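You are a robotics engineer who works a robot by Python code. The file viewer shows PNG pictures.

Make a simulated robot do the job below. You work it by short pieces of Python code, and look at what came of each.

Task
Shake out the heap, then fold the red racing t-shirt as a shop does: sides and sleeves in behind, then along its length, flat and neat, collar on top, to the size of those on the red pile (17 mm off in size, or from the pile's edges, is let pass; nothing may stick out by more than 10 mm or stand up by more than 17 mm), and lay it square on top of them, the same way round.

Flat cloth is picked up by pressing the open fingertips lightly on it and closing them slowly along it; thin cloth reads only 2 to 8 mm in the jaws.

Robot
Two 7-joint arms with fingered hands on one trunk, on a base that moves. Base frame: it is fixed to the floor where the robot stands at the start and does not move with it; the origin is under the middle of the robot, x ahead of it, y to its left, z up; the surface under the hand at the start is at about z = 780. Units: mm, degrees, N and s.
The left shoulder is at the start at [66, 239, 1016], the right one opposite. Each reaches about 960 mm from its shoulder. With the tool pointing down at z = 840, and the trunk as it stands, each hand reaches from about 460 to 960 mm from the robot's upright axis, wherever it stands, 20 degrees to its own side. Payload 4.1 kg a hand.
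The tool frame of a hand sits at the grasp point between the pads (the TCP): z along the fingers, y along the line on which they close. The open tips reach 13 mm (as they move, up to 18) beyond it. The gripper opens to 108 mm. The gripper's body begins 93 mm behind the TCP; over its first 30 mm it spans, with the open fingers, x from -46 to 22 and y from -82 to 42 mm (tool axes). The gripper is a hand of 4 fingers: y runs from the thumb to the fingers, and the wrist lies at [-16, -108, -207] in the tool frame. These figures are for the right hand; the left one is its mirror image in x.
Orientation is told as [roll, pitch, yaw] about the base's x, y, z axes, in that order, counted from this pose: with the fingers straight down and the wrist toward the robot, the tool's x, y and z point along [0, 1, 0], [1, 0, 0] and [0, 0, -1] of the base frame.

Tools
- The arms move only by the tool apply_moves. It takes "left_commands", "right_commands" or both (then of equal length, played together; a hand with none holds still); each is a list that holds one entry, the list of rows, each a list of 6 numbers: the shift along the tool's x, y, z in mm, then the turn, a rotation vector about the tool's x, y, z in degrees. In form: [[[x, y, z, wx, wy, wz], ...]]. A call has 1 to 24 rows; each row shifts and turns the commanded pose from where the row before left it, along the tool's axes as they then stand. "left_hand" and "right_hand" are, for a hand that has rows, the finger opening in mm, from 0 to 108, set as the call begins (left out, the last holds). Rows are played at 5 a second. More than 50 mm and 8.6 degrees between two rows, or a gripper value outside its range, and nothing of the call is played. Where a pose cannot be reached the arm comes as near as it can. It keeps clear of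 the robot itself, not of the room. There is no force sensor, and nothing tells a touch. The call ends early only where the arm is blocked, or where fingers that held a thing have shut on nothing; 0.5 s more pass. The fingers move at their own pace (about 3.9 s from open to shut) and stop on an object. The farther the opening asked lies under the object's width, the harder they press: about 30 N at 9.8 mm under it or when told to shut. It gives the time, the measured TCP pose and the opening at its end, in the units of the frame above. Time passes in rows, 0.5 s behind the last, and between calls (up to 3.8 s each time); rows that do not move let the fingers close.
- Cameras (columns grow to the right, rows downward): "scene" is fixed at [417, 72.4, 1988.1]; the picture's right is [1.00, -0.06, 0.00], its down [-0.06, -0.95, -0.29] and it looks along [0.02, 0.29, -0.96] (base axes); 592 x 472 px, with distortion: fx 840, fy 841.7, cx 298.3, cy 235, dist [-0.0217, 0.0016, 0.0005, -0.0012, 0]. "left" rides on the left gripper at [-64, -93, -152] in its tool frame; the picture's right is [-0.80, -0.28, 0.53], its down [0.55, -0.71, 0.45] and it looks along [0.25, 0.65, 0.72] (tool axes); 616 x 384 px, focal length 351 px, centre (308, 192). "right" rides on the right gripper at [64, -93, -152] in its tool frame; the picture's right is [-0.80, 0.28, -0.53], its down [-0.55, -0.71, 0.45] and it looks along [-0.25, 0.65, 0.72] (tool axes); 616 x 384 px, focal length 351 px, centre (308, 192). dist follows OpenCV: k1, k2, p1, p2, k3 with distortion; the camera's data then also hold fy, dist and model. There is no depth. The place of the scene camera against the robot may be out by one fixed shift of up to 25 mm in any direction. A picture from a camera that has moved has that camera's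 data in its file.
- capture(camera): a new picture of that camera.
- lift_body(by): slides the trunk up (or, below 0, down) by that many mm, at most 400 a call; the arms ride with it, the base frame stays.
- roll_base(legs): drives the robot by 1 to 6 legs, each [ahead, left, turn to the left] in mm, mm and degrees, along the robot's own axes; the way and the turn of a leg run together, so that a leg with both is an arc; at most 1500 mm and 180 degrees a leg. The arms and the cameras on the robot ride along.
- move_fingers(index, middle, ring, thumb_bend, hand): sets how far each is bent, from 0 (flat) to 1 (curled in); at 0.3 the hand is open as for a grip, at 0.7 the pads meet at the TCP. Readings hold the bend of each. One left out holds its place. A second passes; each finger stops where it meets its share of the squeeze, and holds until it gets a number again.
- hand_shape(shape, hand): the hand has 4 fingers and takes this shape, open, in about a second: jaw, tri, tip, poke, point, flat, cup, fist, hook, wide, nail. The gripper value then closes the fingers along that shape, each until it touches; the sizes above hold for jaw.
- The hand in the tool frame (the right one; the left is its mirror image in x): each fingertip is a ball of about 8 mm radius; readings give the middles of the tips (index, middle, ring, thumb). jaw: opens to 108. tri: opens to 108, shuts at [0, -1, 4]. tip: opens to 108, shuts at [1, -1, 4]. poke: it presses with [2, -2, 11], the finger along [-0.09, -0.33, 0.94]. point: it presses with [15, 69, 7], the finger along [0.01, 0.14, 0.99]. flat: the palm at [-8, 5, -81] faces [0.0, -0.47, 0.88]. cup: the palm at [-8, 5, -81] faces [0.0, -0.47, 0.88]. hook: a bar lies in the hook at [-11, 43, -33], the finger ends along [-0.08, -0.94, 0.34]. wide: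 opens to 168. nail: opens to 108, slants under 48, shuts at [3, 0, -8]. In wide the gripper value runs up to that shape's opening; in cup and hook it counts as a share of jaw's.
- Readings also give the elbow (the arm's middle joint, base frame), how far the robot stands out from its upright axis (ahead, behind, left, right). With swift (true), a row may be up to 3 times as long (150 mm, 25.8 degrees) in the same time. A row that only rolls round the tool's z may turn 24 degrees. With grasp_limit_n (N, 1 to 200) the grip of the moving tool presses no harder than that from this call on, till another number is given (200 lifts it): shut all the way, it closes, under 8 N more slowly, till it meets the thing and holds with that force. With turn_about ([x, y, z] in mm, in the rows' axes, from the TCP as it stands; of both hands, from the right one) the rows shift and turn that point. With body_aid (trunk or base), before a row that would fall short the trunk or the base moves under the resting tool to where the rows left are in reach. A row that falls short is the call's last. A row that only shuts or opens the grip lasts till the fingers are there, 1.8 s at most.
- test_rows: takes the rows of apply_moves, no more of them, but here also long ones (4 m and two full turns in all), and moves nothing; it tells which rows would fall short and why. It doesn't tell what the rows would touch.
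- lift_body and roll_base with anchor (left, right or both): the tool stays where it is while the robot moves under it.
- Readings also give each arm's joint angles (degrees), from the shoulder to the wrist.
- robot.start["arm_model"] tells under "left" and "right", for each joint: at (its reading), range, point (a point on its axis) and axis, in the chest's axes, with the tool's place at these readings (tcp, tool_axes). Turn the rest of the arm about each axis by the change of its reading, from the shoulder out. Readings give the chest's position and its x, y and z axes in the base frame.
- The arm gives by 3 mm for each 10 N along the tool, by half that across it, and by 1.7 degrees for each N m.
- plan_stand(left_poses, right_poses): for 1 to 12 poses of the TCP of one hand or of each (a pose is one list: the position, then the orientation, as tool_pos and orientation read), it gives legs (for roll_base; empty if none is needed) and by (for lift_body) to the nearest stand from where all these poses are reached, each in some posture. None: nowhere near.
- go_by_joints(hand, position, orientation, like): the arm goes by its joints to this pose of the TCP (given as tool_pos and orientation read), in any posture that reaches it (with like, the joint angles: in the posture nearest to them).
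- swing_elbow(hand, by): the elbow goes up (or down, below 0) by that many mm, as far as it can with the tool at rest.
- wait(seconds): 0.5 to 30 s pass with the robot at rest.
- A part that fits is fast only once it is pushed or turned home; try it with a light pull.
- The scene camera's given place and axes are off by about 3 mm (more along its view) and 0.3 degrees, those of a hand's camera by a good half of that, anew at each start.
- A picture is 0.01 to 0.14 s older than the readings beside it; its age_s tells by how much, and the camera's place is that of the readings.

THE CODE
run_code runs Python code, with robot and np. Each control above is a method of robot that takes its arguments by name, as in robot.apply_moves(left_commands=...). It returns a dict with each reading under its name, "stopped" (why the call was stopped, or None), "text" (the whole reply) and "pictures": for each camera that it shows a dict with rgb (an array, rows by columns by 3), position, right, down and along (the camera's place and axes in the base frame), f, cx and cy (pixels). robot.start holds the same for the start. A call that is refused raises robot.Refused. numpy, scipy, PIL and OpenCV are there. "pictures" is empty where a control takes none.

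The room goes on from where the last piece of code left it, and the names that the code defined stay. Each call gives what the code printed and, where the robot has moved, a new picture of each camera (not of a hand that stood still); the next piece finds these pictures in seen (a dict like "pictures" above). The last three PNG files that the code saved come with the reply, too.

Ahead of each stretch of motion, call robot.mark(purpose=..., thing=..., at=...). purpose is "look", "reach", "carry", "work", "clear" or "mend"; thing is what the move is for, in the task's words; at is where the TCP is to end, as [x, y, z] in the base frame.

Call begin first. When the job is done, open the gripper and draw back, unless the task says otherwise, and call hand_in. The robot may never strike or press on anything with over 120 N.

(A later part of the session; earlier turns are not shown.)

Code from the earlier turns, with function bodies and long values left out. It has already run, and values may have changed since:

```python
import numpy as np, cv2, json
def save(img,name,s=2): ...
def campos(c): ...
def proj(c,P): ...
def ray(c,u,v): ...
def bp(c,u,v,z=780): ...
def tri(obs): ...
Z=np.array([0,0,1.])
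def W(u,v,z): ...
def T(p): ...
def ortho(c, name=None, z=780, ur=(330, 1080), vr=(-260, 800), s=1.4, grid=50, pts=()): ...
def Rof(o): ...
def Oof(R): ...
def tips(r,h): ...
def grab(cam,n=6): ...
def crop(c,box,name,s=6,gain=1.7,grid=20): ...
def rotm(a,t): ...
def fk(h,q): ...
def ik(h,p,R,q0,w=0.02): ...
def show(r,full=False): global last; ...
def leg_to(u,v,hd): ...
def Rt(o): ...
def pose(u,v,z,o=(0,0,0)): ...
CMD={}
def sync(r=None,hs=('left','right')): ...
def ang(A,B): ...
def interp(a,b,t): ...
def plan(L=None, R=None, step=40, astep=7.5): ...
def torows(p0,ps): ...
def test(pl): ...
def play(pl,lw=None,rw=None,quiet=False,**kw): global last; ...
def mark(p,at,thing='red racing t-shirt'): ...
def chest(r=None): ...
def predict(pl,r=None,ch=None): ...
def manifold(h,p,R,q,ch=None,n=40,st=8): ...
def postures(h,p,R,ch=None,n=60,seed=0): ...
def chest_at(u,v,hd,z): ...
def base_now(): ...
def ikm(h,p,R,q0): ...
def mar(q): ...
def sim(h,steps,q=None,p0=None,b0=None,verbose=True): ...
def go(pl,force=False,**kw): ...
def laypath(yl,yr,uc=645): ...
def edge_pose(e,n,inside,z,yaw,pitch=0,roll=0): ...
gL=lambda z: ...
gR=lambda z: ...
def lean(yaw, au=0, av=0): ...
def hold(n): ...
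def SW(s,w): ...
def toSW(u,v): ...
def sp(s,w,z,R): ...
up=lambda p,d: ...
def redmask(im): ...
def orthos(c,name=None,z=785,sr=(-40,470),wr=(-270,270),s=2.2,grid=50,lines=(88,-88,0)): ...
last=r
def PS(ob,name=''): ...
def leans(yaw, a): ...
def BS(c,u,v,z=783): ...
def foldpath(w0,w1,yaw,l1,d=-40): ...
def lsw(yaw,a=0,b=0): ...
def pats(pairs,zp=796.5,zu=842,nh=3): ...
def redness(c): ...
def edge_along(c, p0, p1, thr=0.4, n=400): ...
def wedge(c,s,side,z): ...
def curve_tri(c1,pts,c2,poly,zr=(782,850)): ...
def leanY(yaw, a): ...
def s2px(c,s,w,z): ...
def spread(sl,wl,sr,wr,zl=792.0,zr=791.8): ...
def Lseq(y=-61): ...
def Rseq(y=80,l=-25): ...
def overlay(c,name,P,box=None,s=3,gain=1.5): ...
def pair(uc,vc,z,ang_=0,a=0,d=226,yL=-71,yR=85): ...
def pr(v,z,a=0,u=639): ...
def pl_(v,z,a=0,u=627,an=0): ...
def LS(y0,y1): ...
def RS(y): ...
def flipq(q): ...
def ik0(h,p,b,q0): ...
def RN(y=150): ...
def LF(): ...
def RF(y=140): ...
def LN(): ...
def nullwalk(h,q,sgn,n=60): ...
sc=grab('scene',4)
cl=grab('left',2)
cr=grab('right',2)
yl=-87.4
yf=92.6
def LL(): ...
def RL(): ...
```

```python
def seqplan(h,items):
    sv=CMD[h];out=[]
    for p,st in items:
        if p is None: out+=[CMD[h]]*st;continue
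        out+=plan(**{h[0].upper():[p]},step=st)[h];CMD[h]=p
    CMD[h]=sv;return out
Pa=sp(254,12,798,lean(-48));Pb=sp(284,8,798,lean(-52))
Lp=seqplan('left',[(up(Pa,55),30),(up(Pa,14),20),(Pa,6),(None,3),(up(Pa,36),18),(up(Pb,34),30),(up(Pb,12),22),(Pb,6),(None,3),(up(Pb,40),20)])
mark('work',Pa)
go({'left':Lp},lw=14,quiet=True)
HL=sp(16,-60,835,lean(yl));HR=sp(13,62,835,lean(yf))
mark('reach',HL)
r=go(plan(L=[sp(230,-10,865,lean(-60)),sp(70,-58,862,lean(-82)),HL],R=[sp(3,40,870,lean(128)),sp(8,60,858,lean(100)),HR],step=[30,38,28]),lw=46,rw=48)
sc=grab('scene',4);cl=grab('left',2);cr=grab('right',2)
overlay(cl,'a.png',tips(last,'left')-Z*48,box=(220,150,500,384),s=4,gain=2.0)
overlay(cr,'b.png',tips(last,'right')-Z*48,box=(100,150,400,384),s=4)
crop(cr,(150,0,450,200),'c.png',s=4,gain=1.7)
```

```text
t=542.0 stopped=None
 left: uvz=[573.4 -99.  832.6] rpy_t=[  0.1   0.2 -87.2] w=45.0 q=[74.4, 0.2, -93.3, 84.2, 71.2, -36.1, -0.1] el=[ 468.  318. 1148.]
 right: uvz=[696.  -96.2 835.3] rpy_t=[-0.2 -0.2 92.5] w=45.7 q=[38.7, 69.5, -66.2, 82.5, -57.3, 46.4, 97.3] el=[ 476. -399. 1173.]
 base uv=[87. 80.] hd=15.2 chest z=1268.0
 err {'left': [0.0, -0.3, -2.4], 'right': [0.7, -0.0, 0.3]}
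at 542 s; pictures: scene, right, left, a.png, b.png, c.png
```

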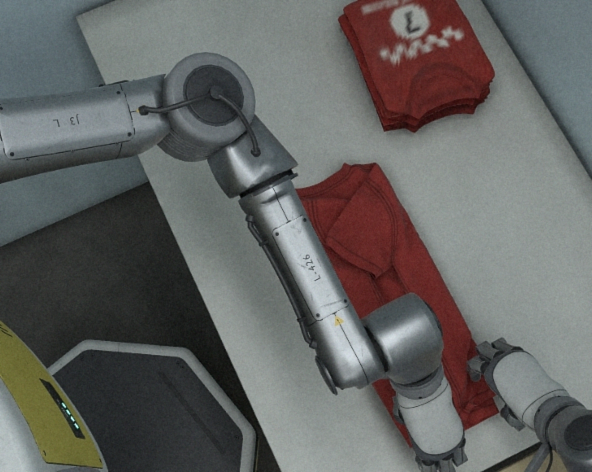

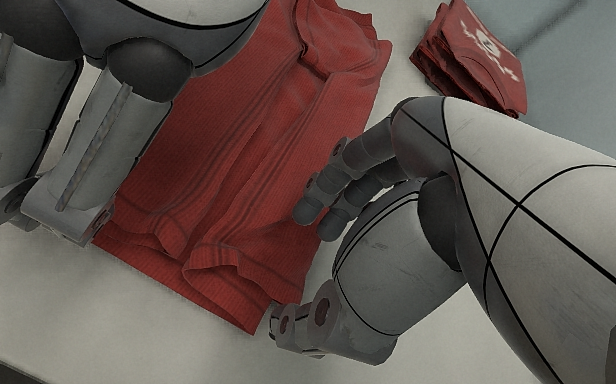

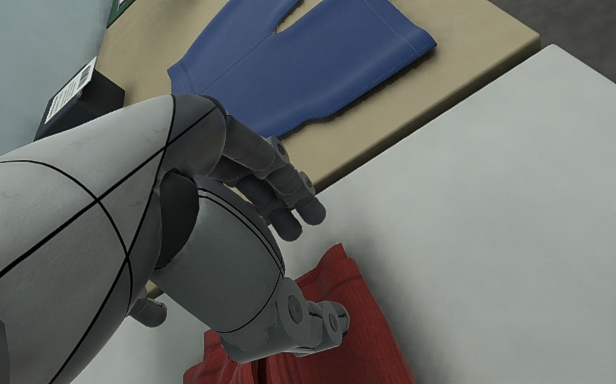

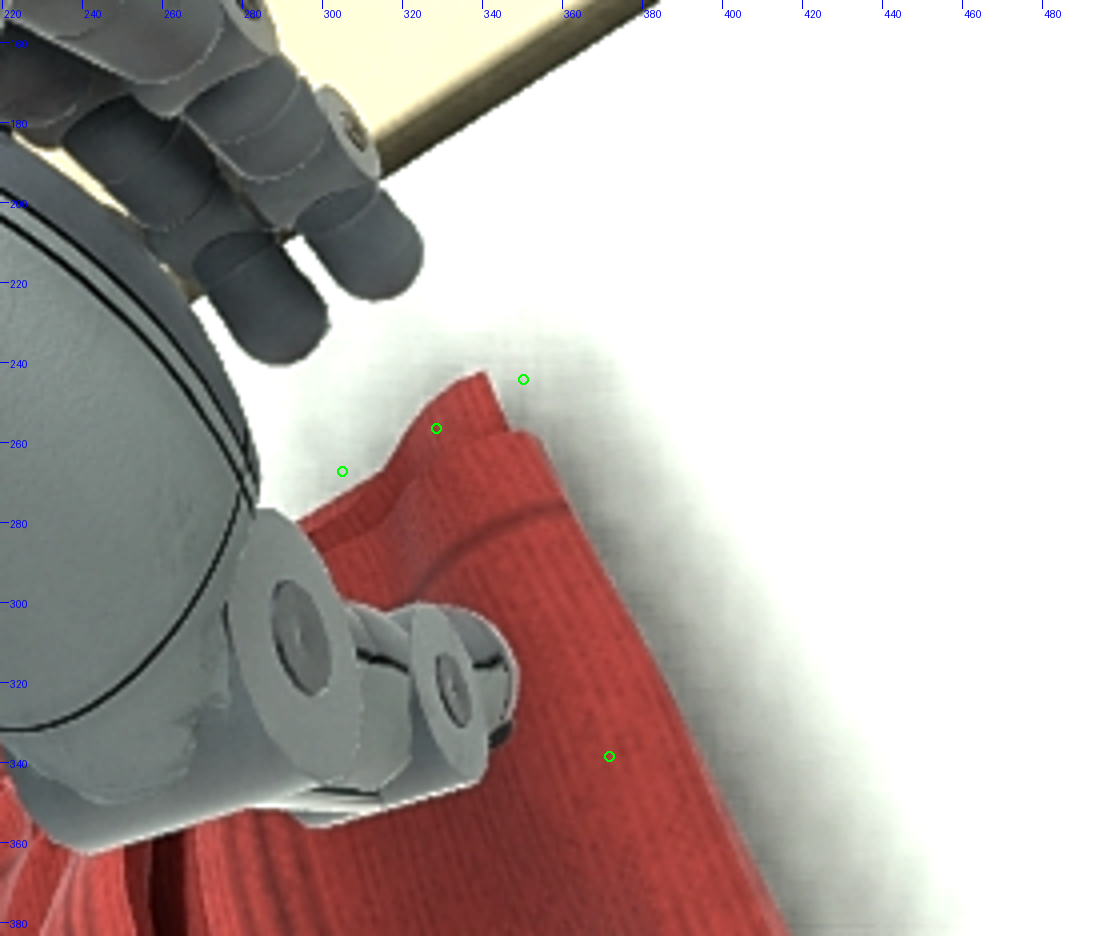

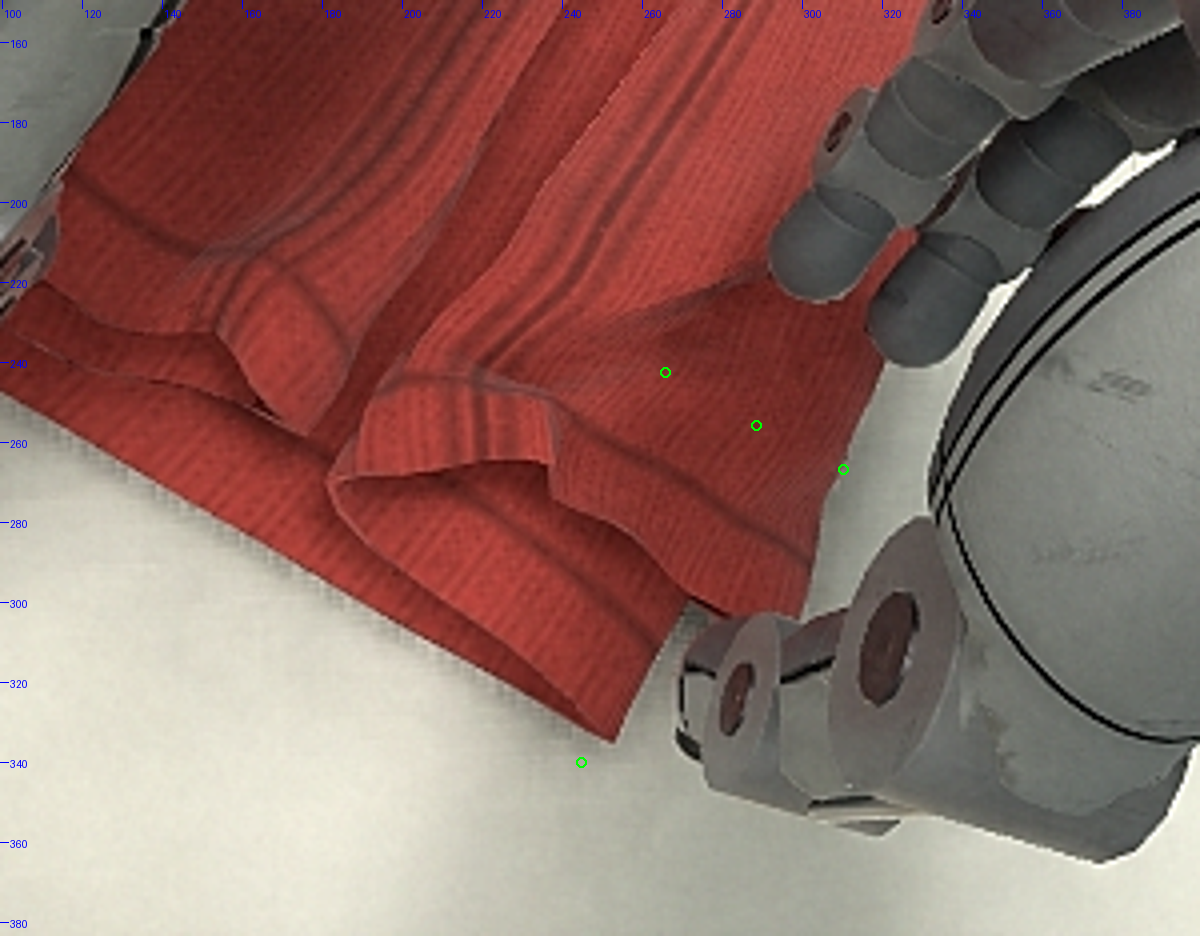

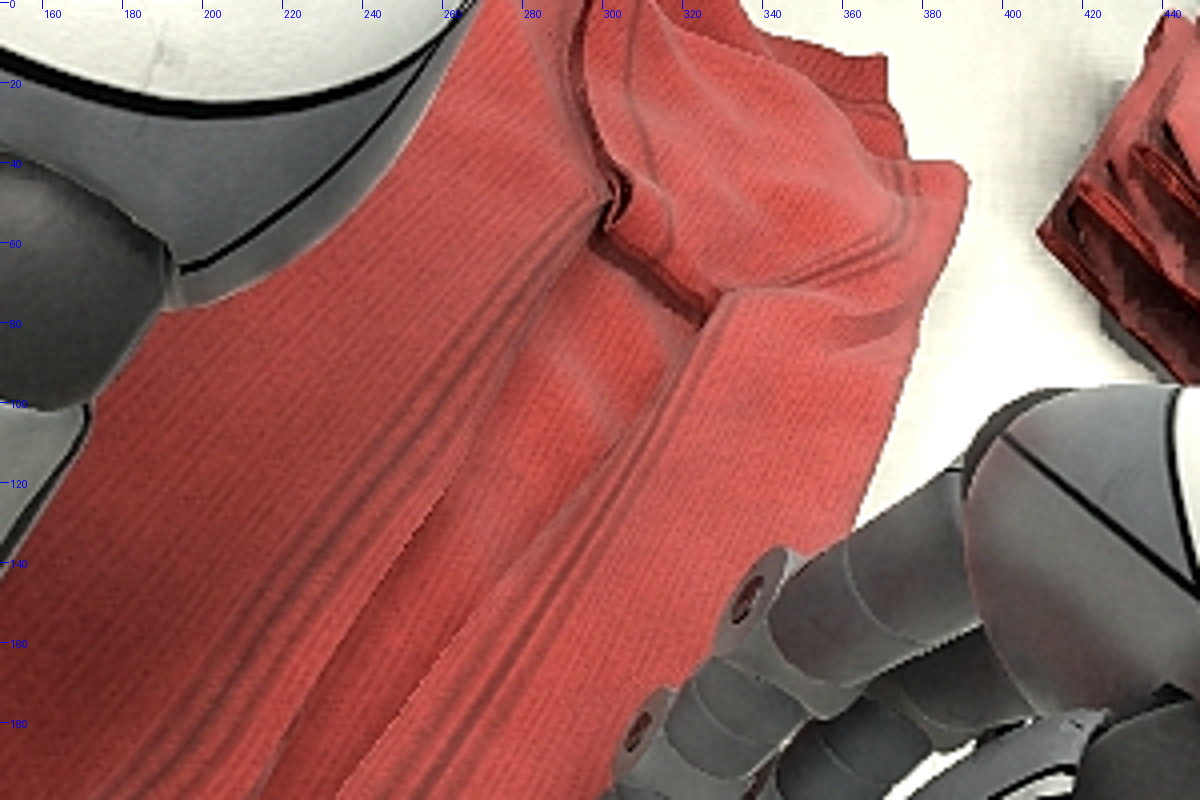

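```python
PL=sp(20,-58,792.4,leans(yl,1));PR=sp(17,60,792.5,leans(yf,-4))
mark('reach',PR)
r=go(plan(L=[up(PL,12),PL],R=[up(PR,12),PR],step=[16,4]),lw=52,rw=54)
r=play(hold(10),lw=0,rw=0,quiet=True)
Lw=[sp(18,-58,806,leans(yl,0)),sp(12,-59,832,leans(yl,0))];Rw=[sp(15,60,806,leans(yf,-3)),sp(10,61,832,leans(yf,0))]
mark('work',Rw[-1])
r=go(plan(L=Lw,R=Rw,step=[7,11]))
sc=grab('scene',4);cl=grab('left',2);cr=grab('right',2)
crop(cr,(0,0,440,384),'b.png',s=2.6,gain=1.6)
crop(cl,(100,150,466,384),'c.png',s=3,gain=2.0)
```

```text
t=543.2 stopped=None
 left: uvz=[575.7 -95.1 794.3] rpy_t=[  0.4  -0.7 -87.1] w=50.8 q=[70.6, -1.2, -95.1, 79.5, 71.0, -33.1, -4.2] el=[ 457.  315. 1123.]
 right: uvz=[693.3 -92.5 795.7] rpy_t=[ 0.1 -3.8 92.6] w=53.3 q=[34.0, 65.0, -64.2, 77.0, -53.1, 46.0, 89.0] el=[ 468. -391. 1137.]
 base uv=[87. 80.] hd=15.2 chest z=1268.3
 err {'left': [0.5, -0.4, 1.9], 'right': [0.2, -0.2, 3.2]}
t=550.4 stopped=None
 left: uvz=[ 574.5 -103.   829.8] rpy_t=[  0.1   0.1 -87.6] w=0.0 q=[74.5, -0.6, -93.5, 82.9, 72.3, -35.6, -1.4] el=[ 468.  312. 1148.]
 right: uvz=[694.9 -98.6 832.2] rpy_t=[-0.1  0.  92.3] w=0.0 q=[38.4, 69.5, -66.4, 82.4, -57.3, 46.0, 97.2] el=[ 475. -400. 1173.]
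 base uv=[87. 80.] hd=15.2 chest z=1268.3
 err {'left': [0.0, -0.3, -2.2], 'right': [0.4, 0.7, 0.2]}
at 550 s; pictures: scene, right, left, b.png, c.png
```

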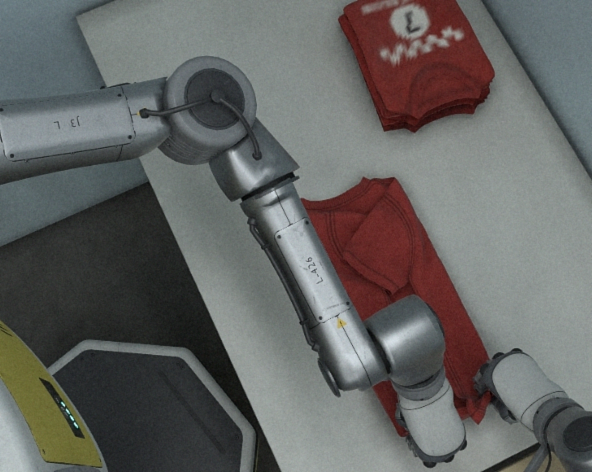

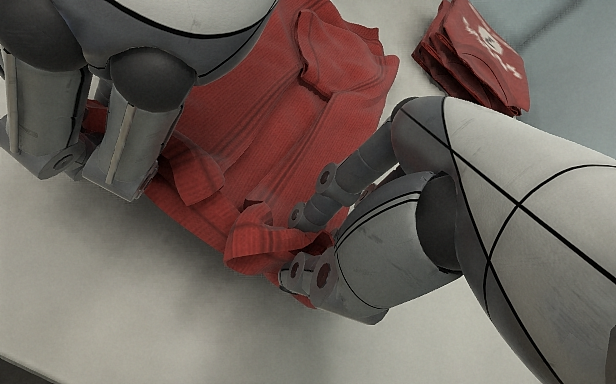

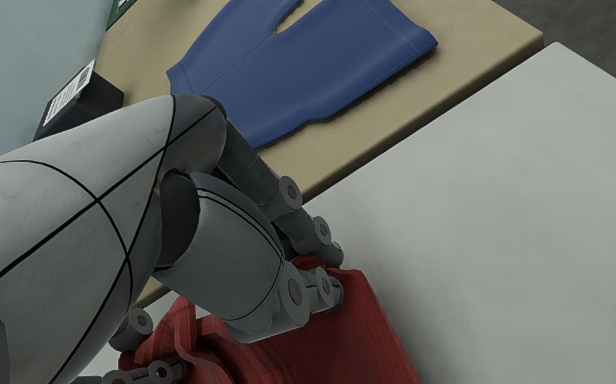

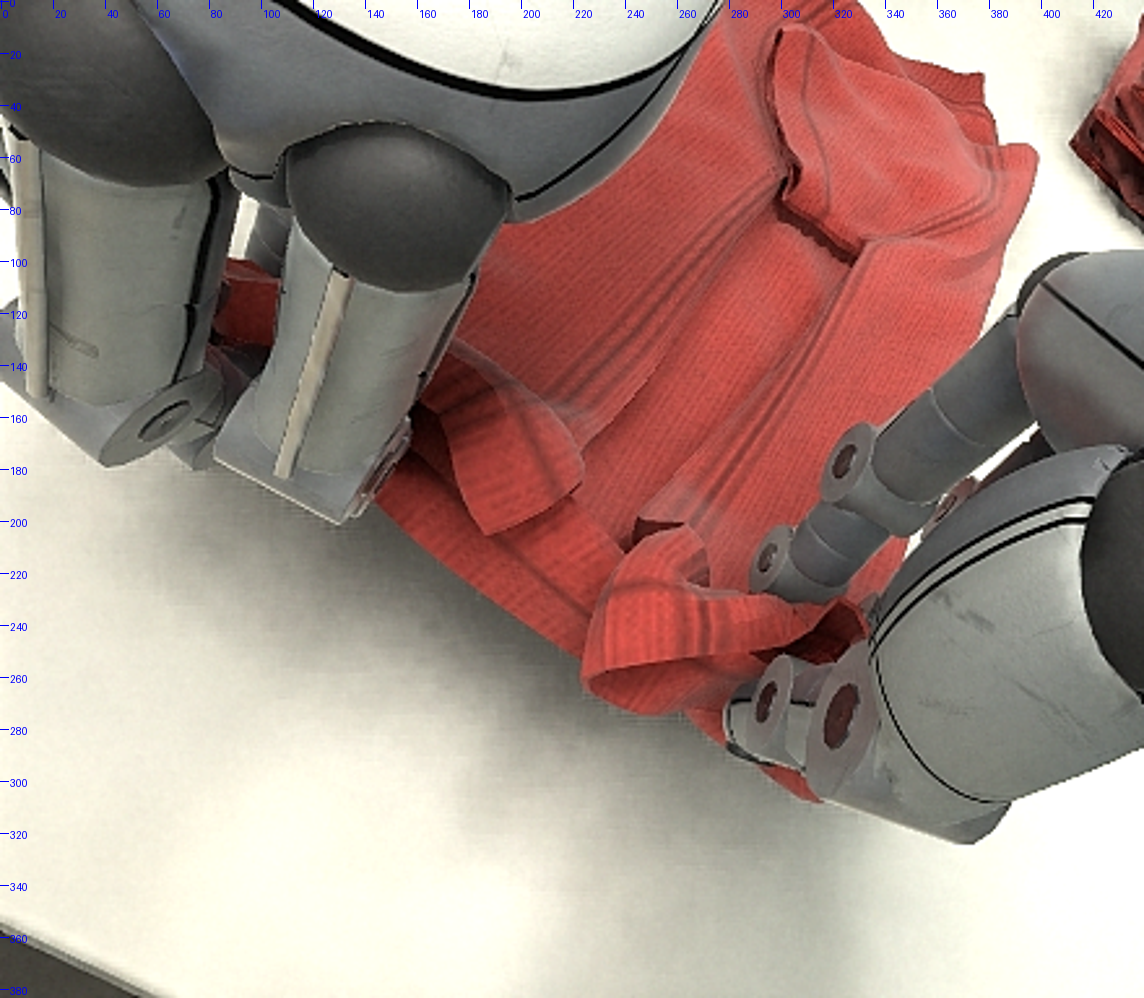

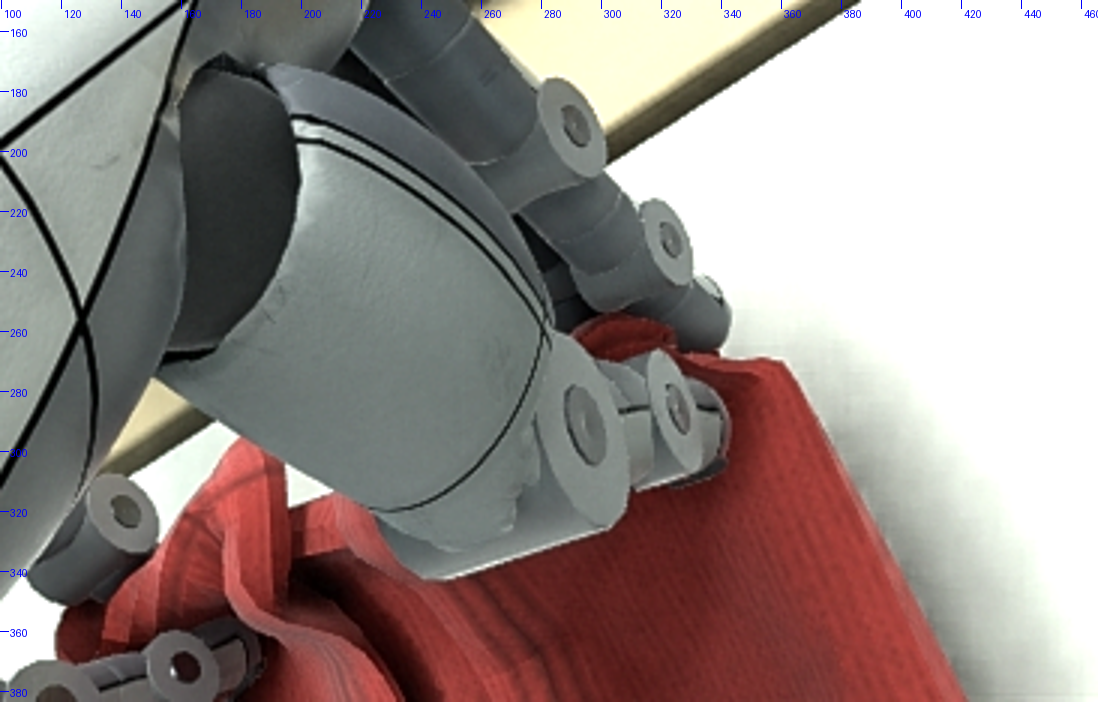

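```python
print(orthos(sc,'a.png',z=792,sr=(-50,460),wr=(-150,200),s=2.4))
PS([(sc,363,177),(cr,377,28)],'far collar tip')
PS([(sc,394,177),(cr,396,56)],'far shoulder')
print(last['left_fingertips'],last['right_fingertips'])
```

```text
{10: (14, 66), 40: (-74, 56), 70: (-75, 94), 100: (-75, 97), 130: (58, 98), 160: (57, 101), 190: (45, 103), 220: (-41, 105), 250: (-40, 107), 280: (-38, 108), 310: (-37, 110), 340: (-36, 112), 370: (-34, 88)}
far collar tip [379.8  65.3] [682.  270.4 803.7] [[-0.1, 0.1], [0.2, 0.1]]
far shoulder [358.4 105.2] [722.9 250.8 802.3] [[-1.3, 0.5], [1.4, 0.9]]
[[-7.7, 0.3, 3.6], [7.8, 1.3, 5.0], [26.8, -0.6, 0.5], [0.2, -17.0, 2.3]] [[8.8, 7.6, 5.1], [-13.1, 0.8, 4.1], [-27.7, -0.7, 0.3], [1.1, -7.5, 2.9]]
at 550 s; pictures: a.png
```

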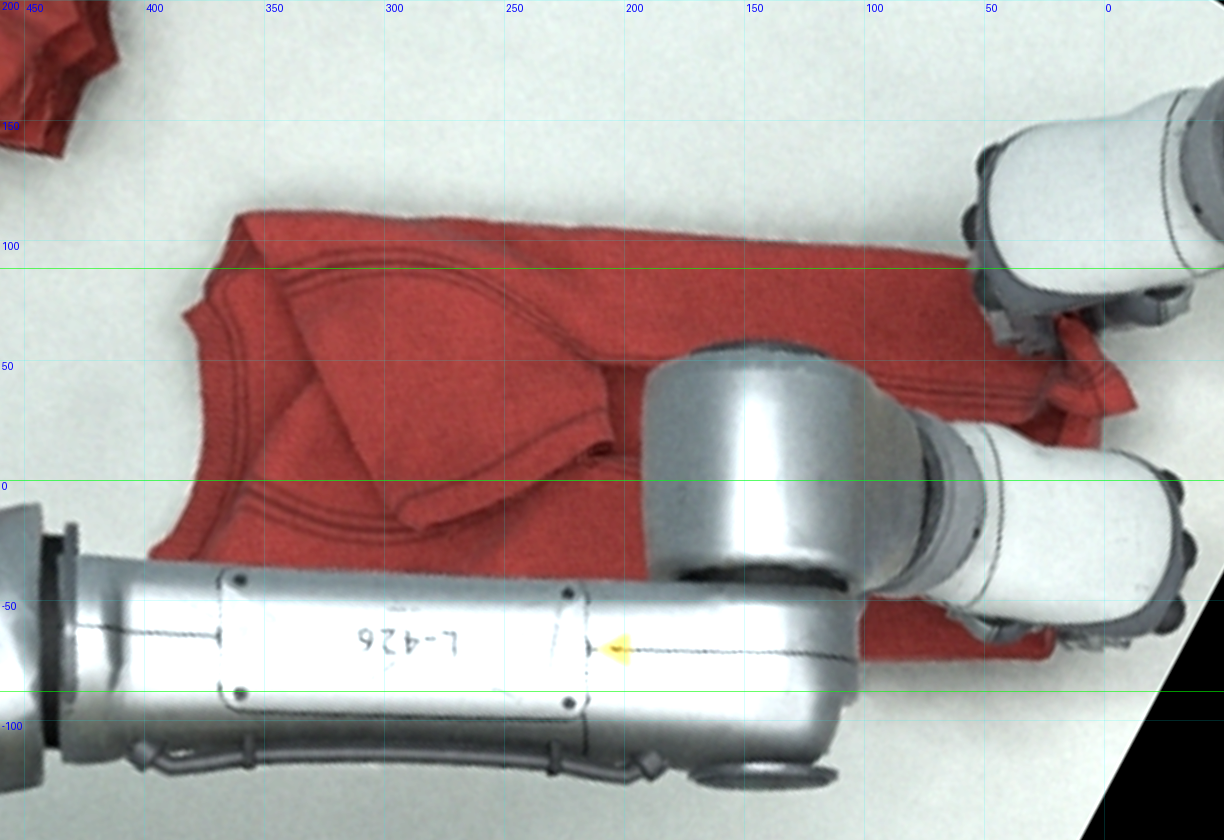

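```python
p=SW(0,7);SO=np.array(p);SA=-0.2;yl=-90.2;yf=89.8
for h in CMD: print(h,toSW(*T(CMD[h][0])[:2]).round(1))
S=[(30,868,0),(65,903,0),(115,927,0),(170,934,2),(225,918,6),(266,888,10),(288,858,13)]
Lw=[sp(s-1,-65,z+2,leans(yl,l)) for s,z,l in S];Rw=[sp(s+1,56,z,leans(yf,l)) for s,z,l in S]
pl=plan(L=Lw,R=Rw,step=[21,24,24,24,24,20,14]);predict(pl)
mark('work',Rw[-1])
r=go(pl)
sc=grab('scene',4);cl=grab('left',2);cr=grab('right',2)
print(orthos(sc,'a.png',z=795,sr=(80,480),wr=(-150,200),s=3))
```

```text
left [  8.8 -66.5]
right [12.6 53.4]
left q [ 62.  40. -80. 105. 104. -36. -48.] elbow [ 382.  570. 1157.] vmax 570.0 zmin 1157.0 err 0.0
right q [ 69.  39. -84.  73. -83.  49. 147.] elbow [ 603. -177. 1188.] vmax -177.0 zmin 1175.0 err 0.0
t=555.9 stopped=None
 left: uvz=[576.6 176.2 858.6] rpy_t=[  0.  -12.8 -90.1] w=0.0 q=[63.5, 39.8, -82.4, 105.7, 102.7, -34.4, -46.1] el=[ 383.  573. 1163.]
 right: uvz=[698.2 178.9 858.9] rpy_t=[-0.1 12.8 89.6] w=0.0 q=[68.8, 39.6, -83.7, 74.0, -83.6, 48.0, 147.2] el=[ 600. -178. 1193.]
 base uv=[87. 80.] hd=15.2 chest z=1268.4
 err {'left': [-0.4, 0.7, -1.4], 'right': [0.2, 1.8, 0.9]}
{190: (-87, 90), 220: (-86, 89), 250: (-83, 90), 280: (-83, 88), 310: (-83, 58), 340: (-83, 58), 370: (-84, 66)}
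at 561 s; pictures: scene, right, left, a.png
```

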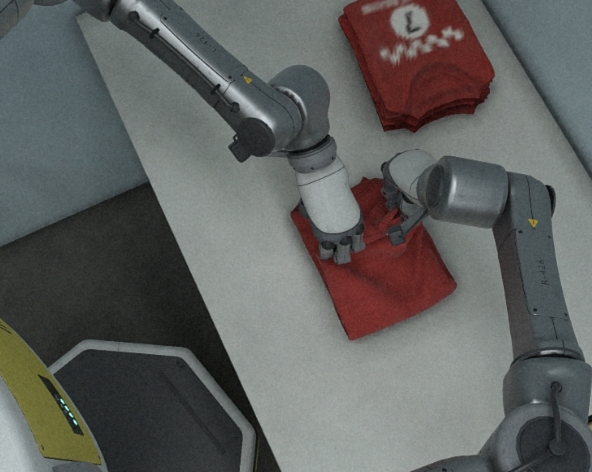

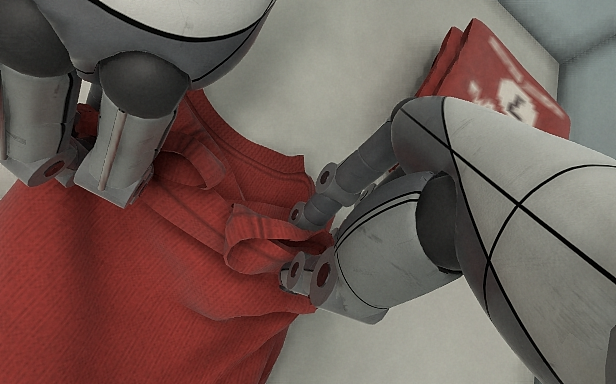

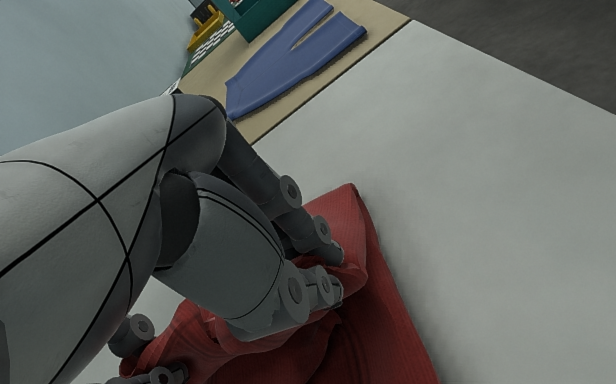

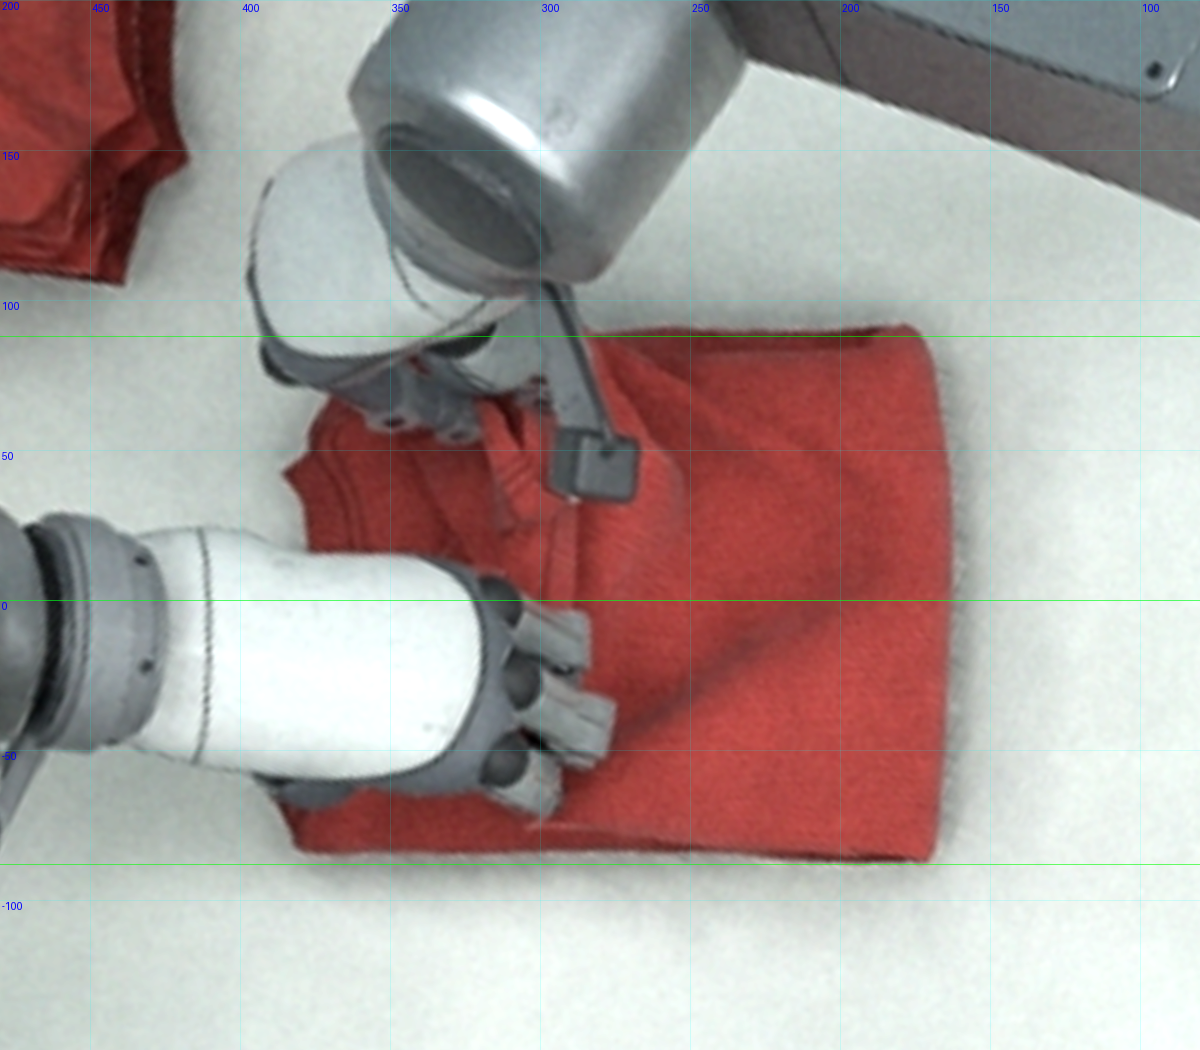

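```python
Lw=[sp(301,-65,838,leans(yl,20)),sp(309,-65,820,leans(yl,26))];Rw=[sp(303,56,837,leans(yf,17)),sp(310,56,819,leans(yf,21))]
pl=plan(L=Lw,R=Rw,step=[9,7]);predict(pl)
mark('work',Rw[-1])
r=go(pl)
sc=grab('scene',4);cl=grab('left',2);cr=grab('right',2)
print(orthos(sc,'a.png',z=795,sr=(80,480),wr=(-150,200),s=3))
crop(cr,(60,60,440,384),'b.png',s=3,gain=1.8)
crop(cl,(100,120,466,384),'c.png',s=3,gain=2.2)
```

```text
left q [ 48.  38. -67.  93. 121. -45. -75.] elbow [ 335.  573. 1083.] vmax 578.0 zmin 1083.0 err 0.0
right q [ 70.  30. -88.  63. -86.  52. 148.] elbow [ 604. -115. 1176.] vmax -115.0 zmin 1176.0 err 0.0
t=564.7 stopped=None
 left: uvz=[576.5 197.8 818.4] rpy_t=[  0.2 -26.  -90.2] w=0.0 q=[48.4, 38.2, -67.4, 93.9, 119.7, -43.9, -74.4] el=[ 331.  576. 1083.]
 right: uvz=[699.1 199.  819.9] rpy_t=[-0.3 20.9 89.4] w=0.0 q=[70.6, 30.6, -87.9, 63.9, -86.0, 52.0, 149.3] el=[ 601. -118. 1180.]
 base uv=[87. 80.] hd=15.2 chest z=1268.4
 err {'left': [-0.6, 0.2, -1.6], 'right': [1.1, 0.9, 0.9]}
{190: (-88, 90), 220: (-86, 89), 250: (-85, 90), 280: (-84, 90), 310: (-85, 87), 340: (-84, 27), 370: (-84, 48)}
at 566 s; pictures: scene, right, left, a.png, b.png, c.png
```

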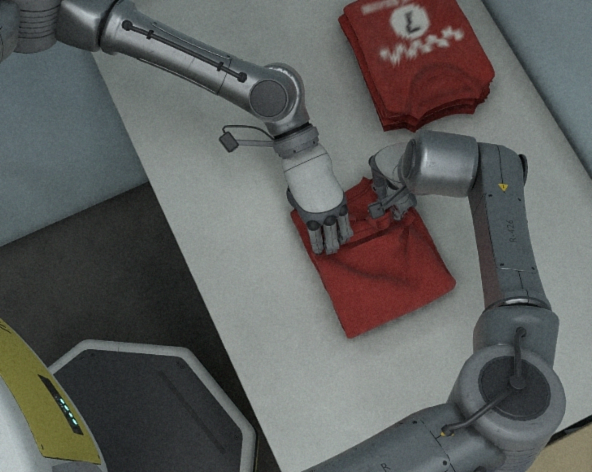

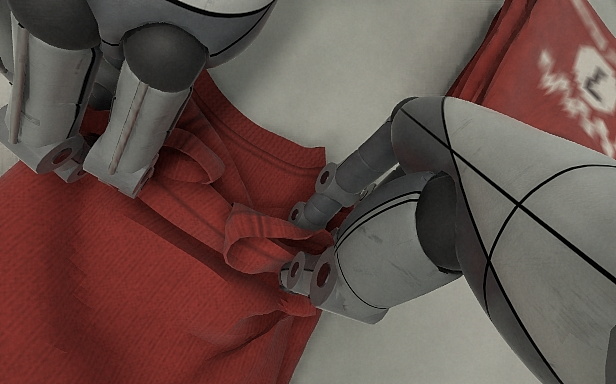

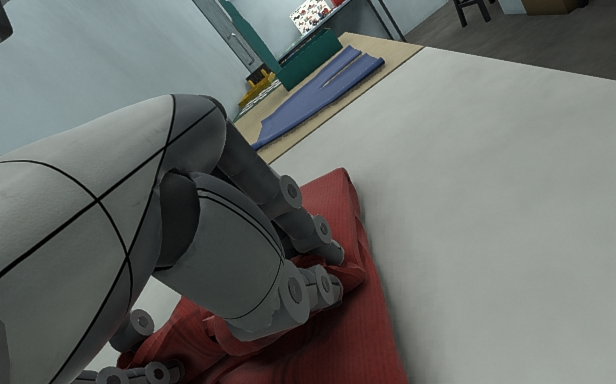

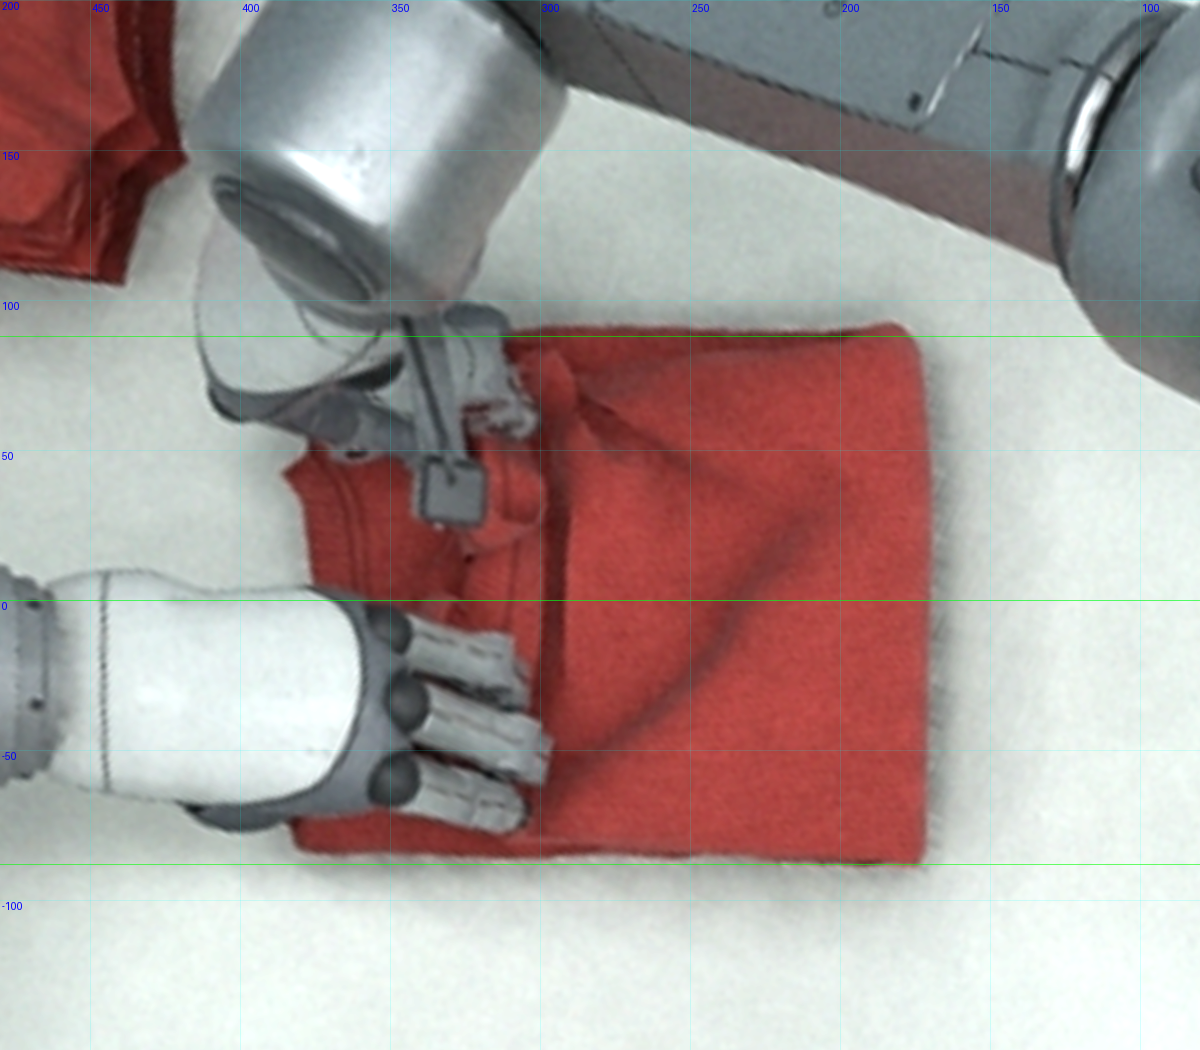

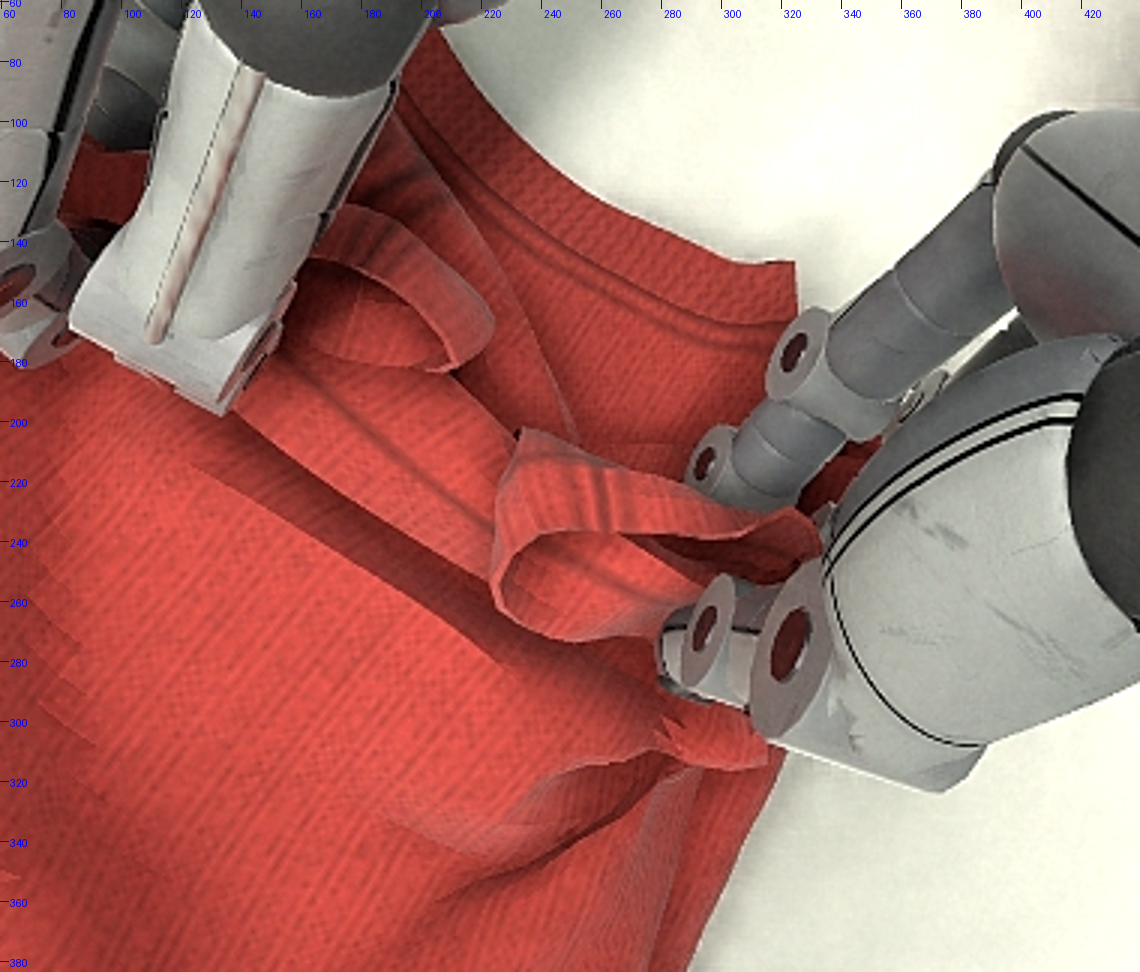

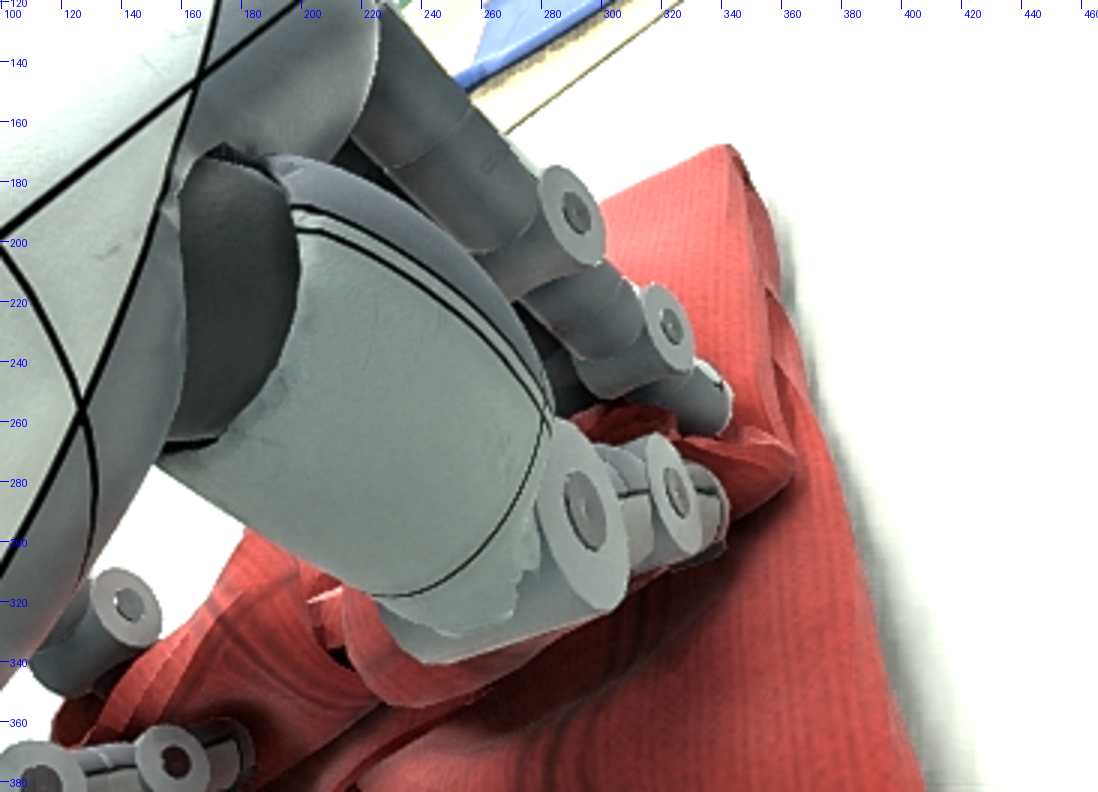

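```python
Lw=[sp(307,-65,820,leans(yl,22)),sp(307,-65,820,leans(yl,16)),sp(308,-65,820,leans(yl,10)),sp(310,-65,820,leans(yl,4))]+[sp(s,-64,z,leans(yl,l)) for s,z,l in [(316,820,0),(324,820,-3),(332,819,-6),(340,819,-8),(348,819,-10),(356,819,-10),(361,826,-10),(362,840,-9),(358,856,-6)]]
Rw=[sp(308,56,819,leans(yf,17)),sp(308,56,819,leans(yf,12)),sp(309,56,819,leans(yf,7)),sp(311,55,819,leans(yf,2))]+[sp(s,w,z,leans(yf,l)) for s,w,z,l in [(317,54,819,-1),(325,52,819,-4),(333,50,818,-7),(341,48,818,-9),(349,46,818,-10),(356,45,818,-10),(360,45,826,-10),(360,45,841,-9),(356,46,858,-6)]]
pl={'left':Lw,'right':Rw};predict(pl)
mark('clear',Rw[-1])
r=go(pl,lw=30,rw=30)
sc=grab('scene',4);cl=grab('left',2);cr=grab('right',2)
print(orthos(sc,'a.png',z=795,sr=(80,480),wr=(-150,200),s=3))
crop(cr,(0,60,440,384),'b.png',s=2.7,gain=1.8)
crop(cl,(100,100,520,384),'c.png',s=2.8,gain=2.2)
```

```text
left q [ 69.  42. -88. 109.  88. -45. -32.] elbow [ 392.  580. 1199.] vmax 580.0 zmin 1097.0 err 0.0
right q [ 59.  37. -74.  73. -77.  37. 134.] elbow [ 582. -184. 1130.] vmax -134.0 zmin 1088.0 err 0.0
t=569.0 stopped=None
 left: uvz=[578.  246.5 854.2] rpy_t=[  0.3   6.3 -90.2] w=30.2 q=[73.3, 42.5, -93.7, 109.3, 89.1, -39.7, -30.0] el=[ 399.  577. 1224.]
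 right: uvz=[689.3 244.4 858.1] rpy_t=[-0.  -6.2 89.8] w=31.3 q=[59.1, 37.2, -74.8, 73.3, -76.4, 35.9, 134.1] el=[ 580. -186. 1135.]
 base uv=[87. 80.] hd=15.2 chest z=1268.9
 err {'left': [-0.2, -0.0, -1.8], 'right': [1.1, 0.2, 0.1]}
{190: (-95, 83), 220: (-92, 84), 250: (-88, 88), 280: (-85, 83), 310: (-83, 65), 340: (-81, 58), 370: (-78, 62)}
at 569 s; pictures: scene, right, left, a.png, b.png, c.png
```

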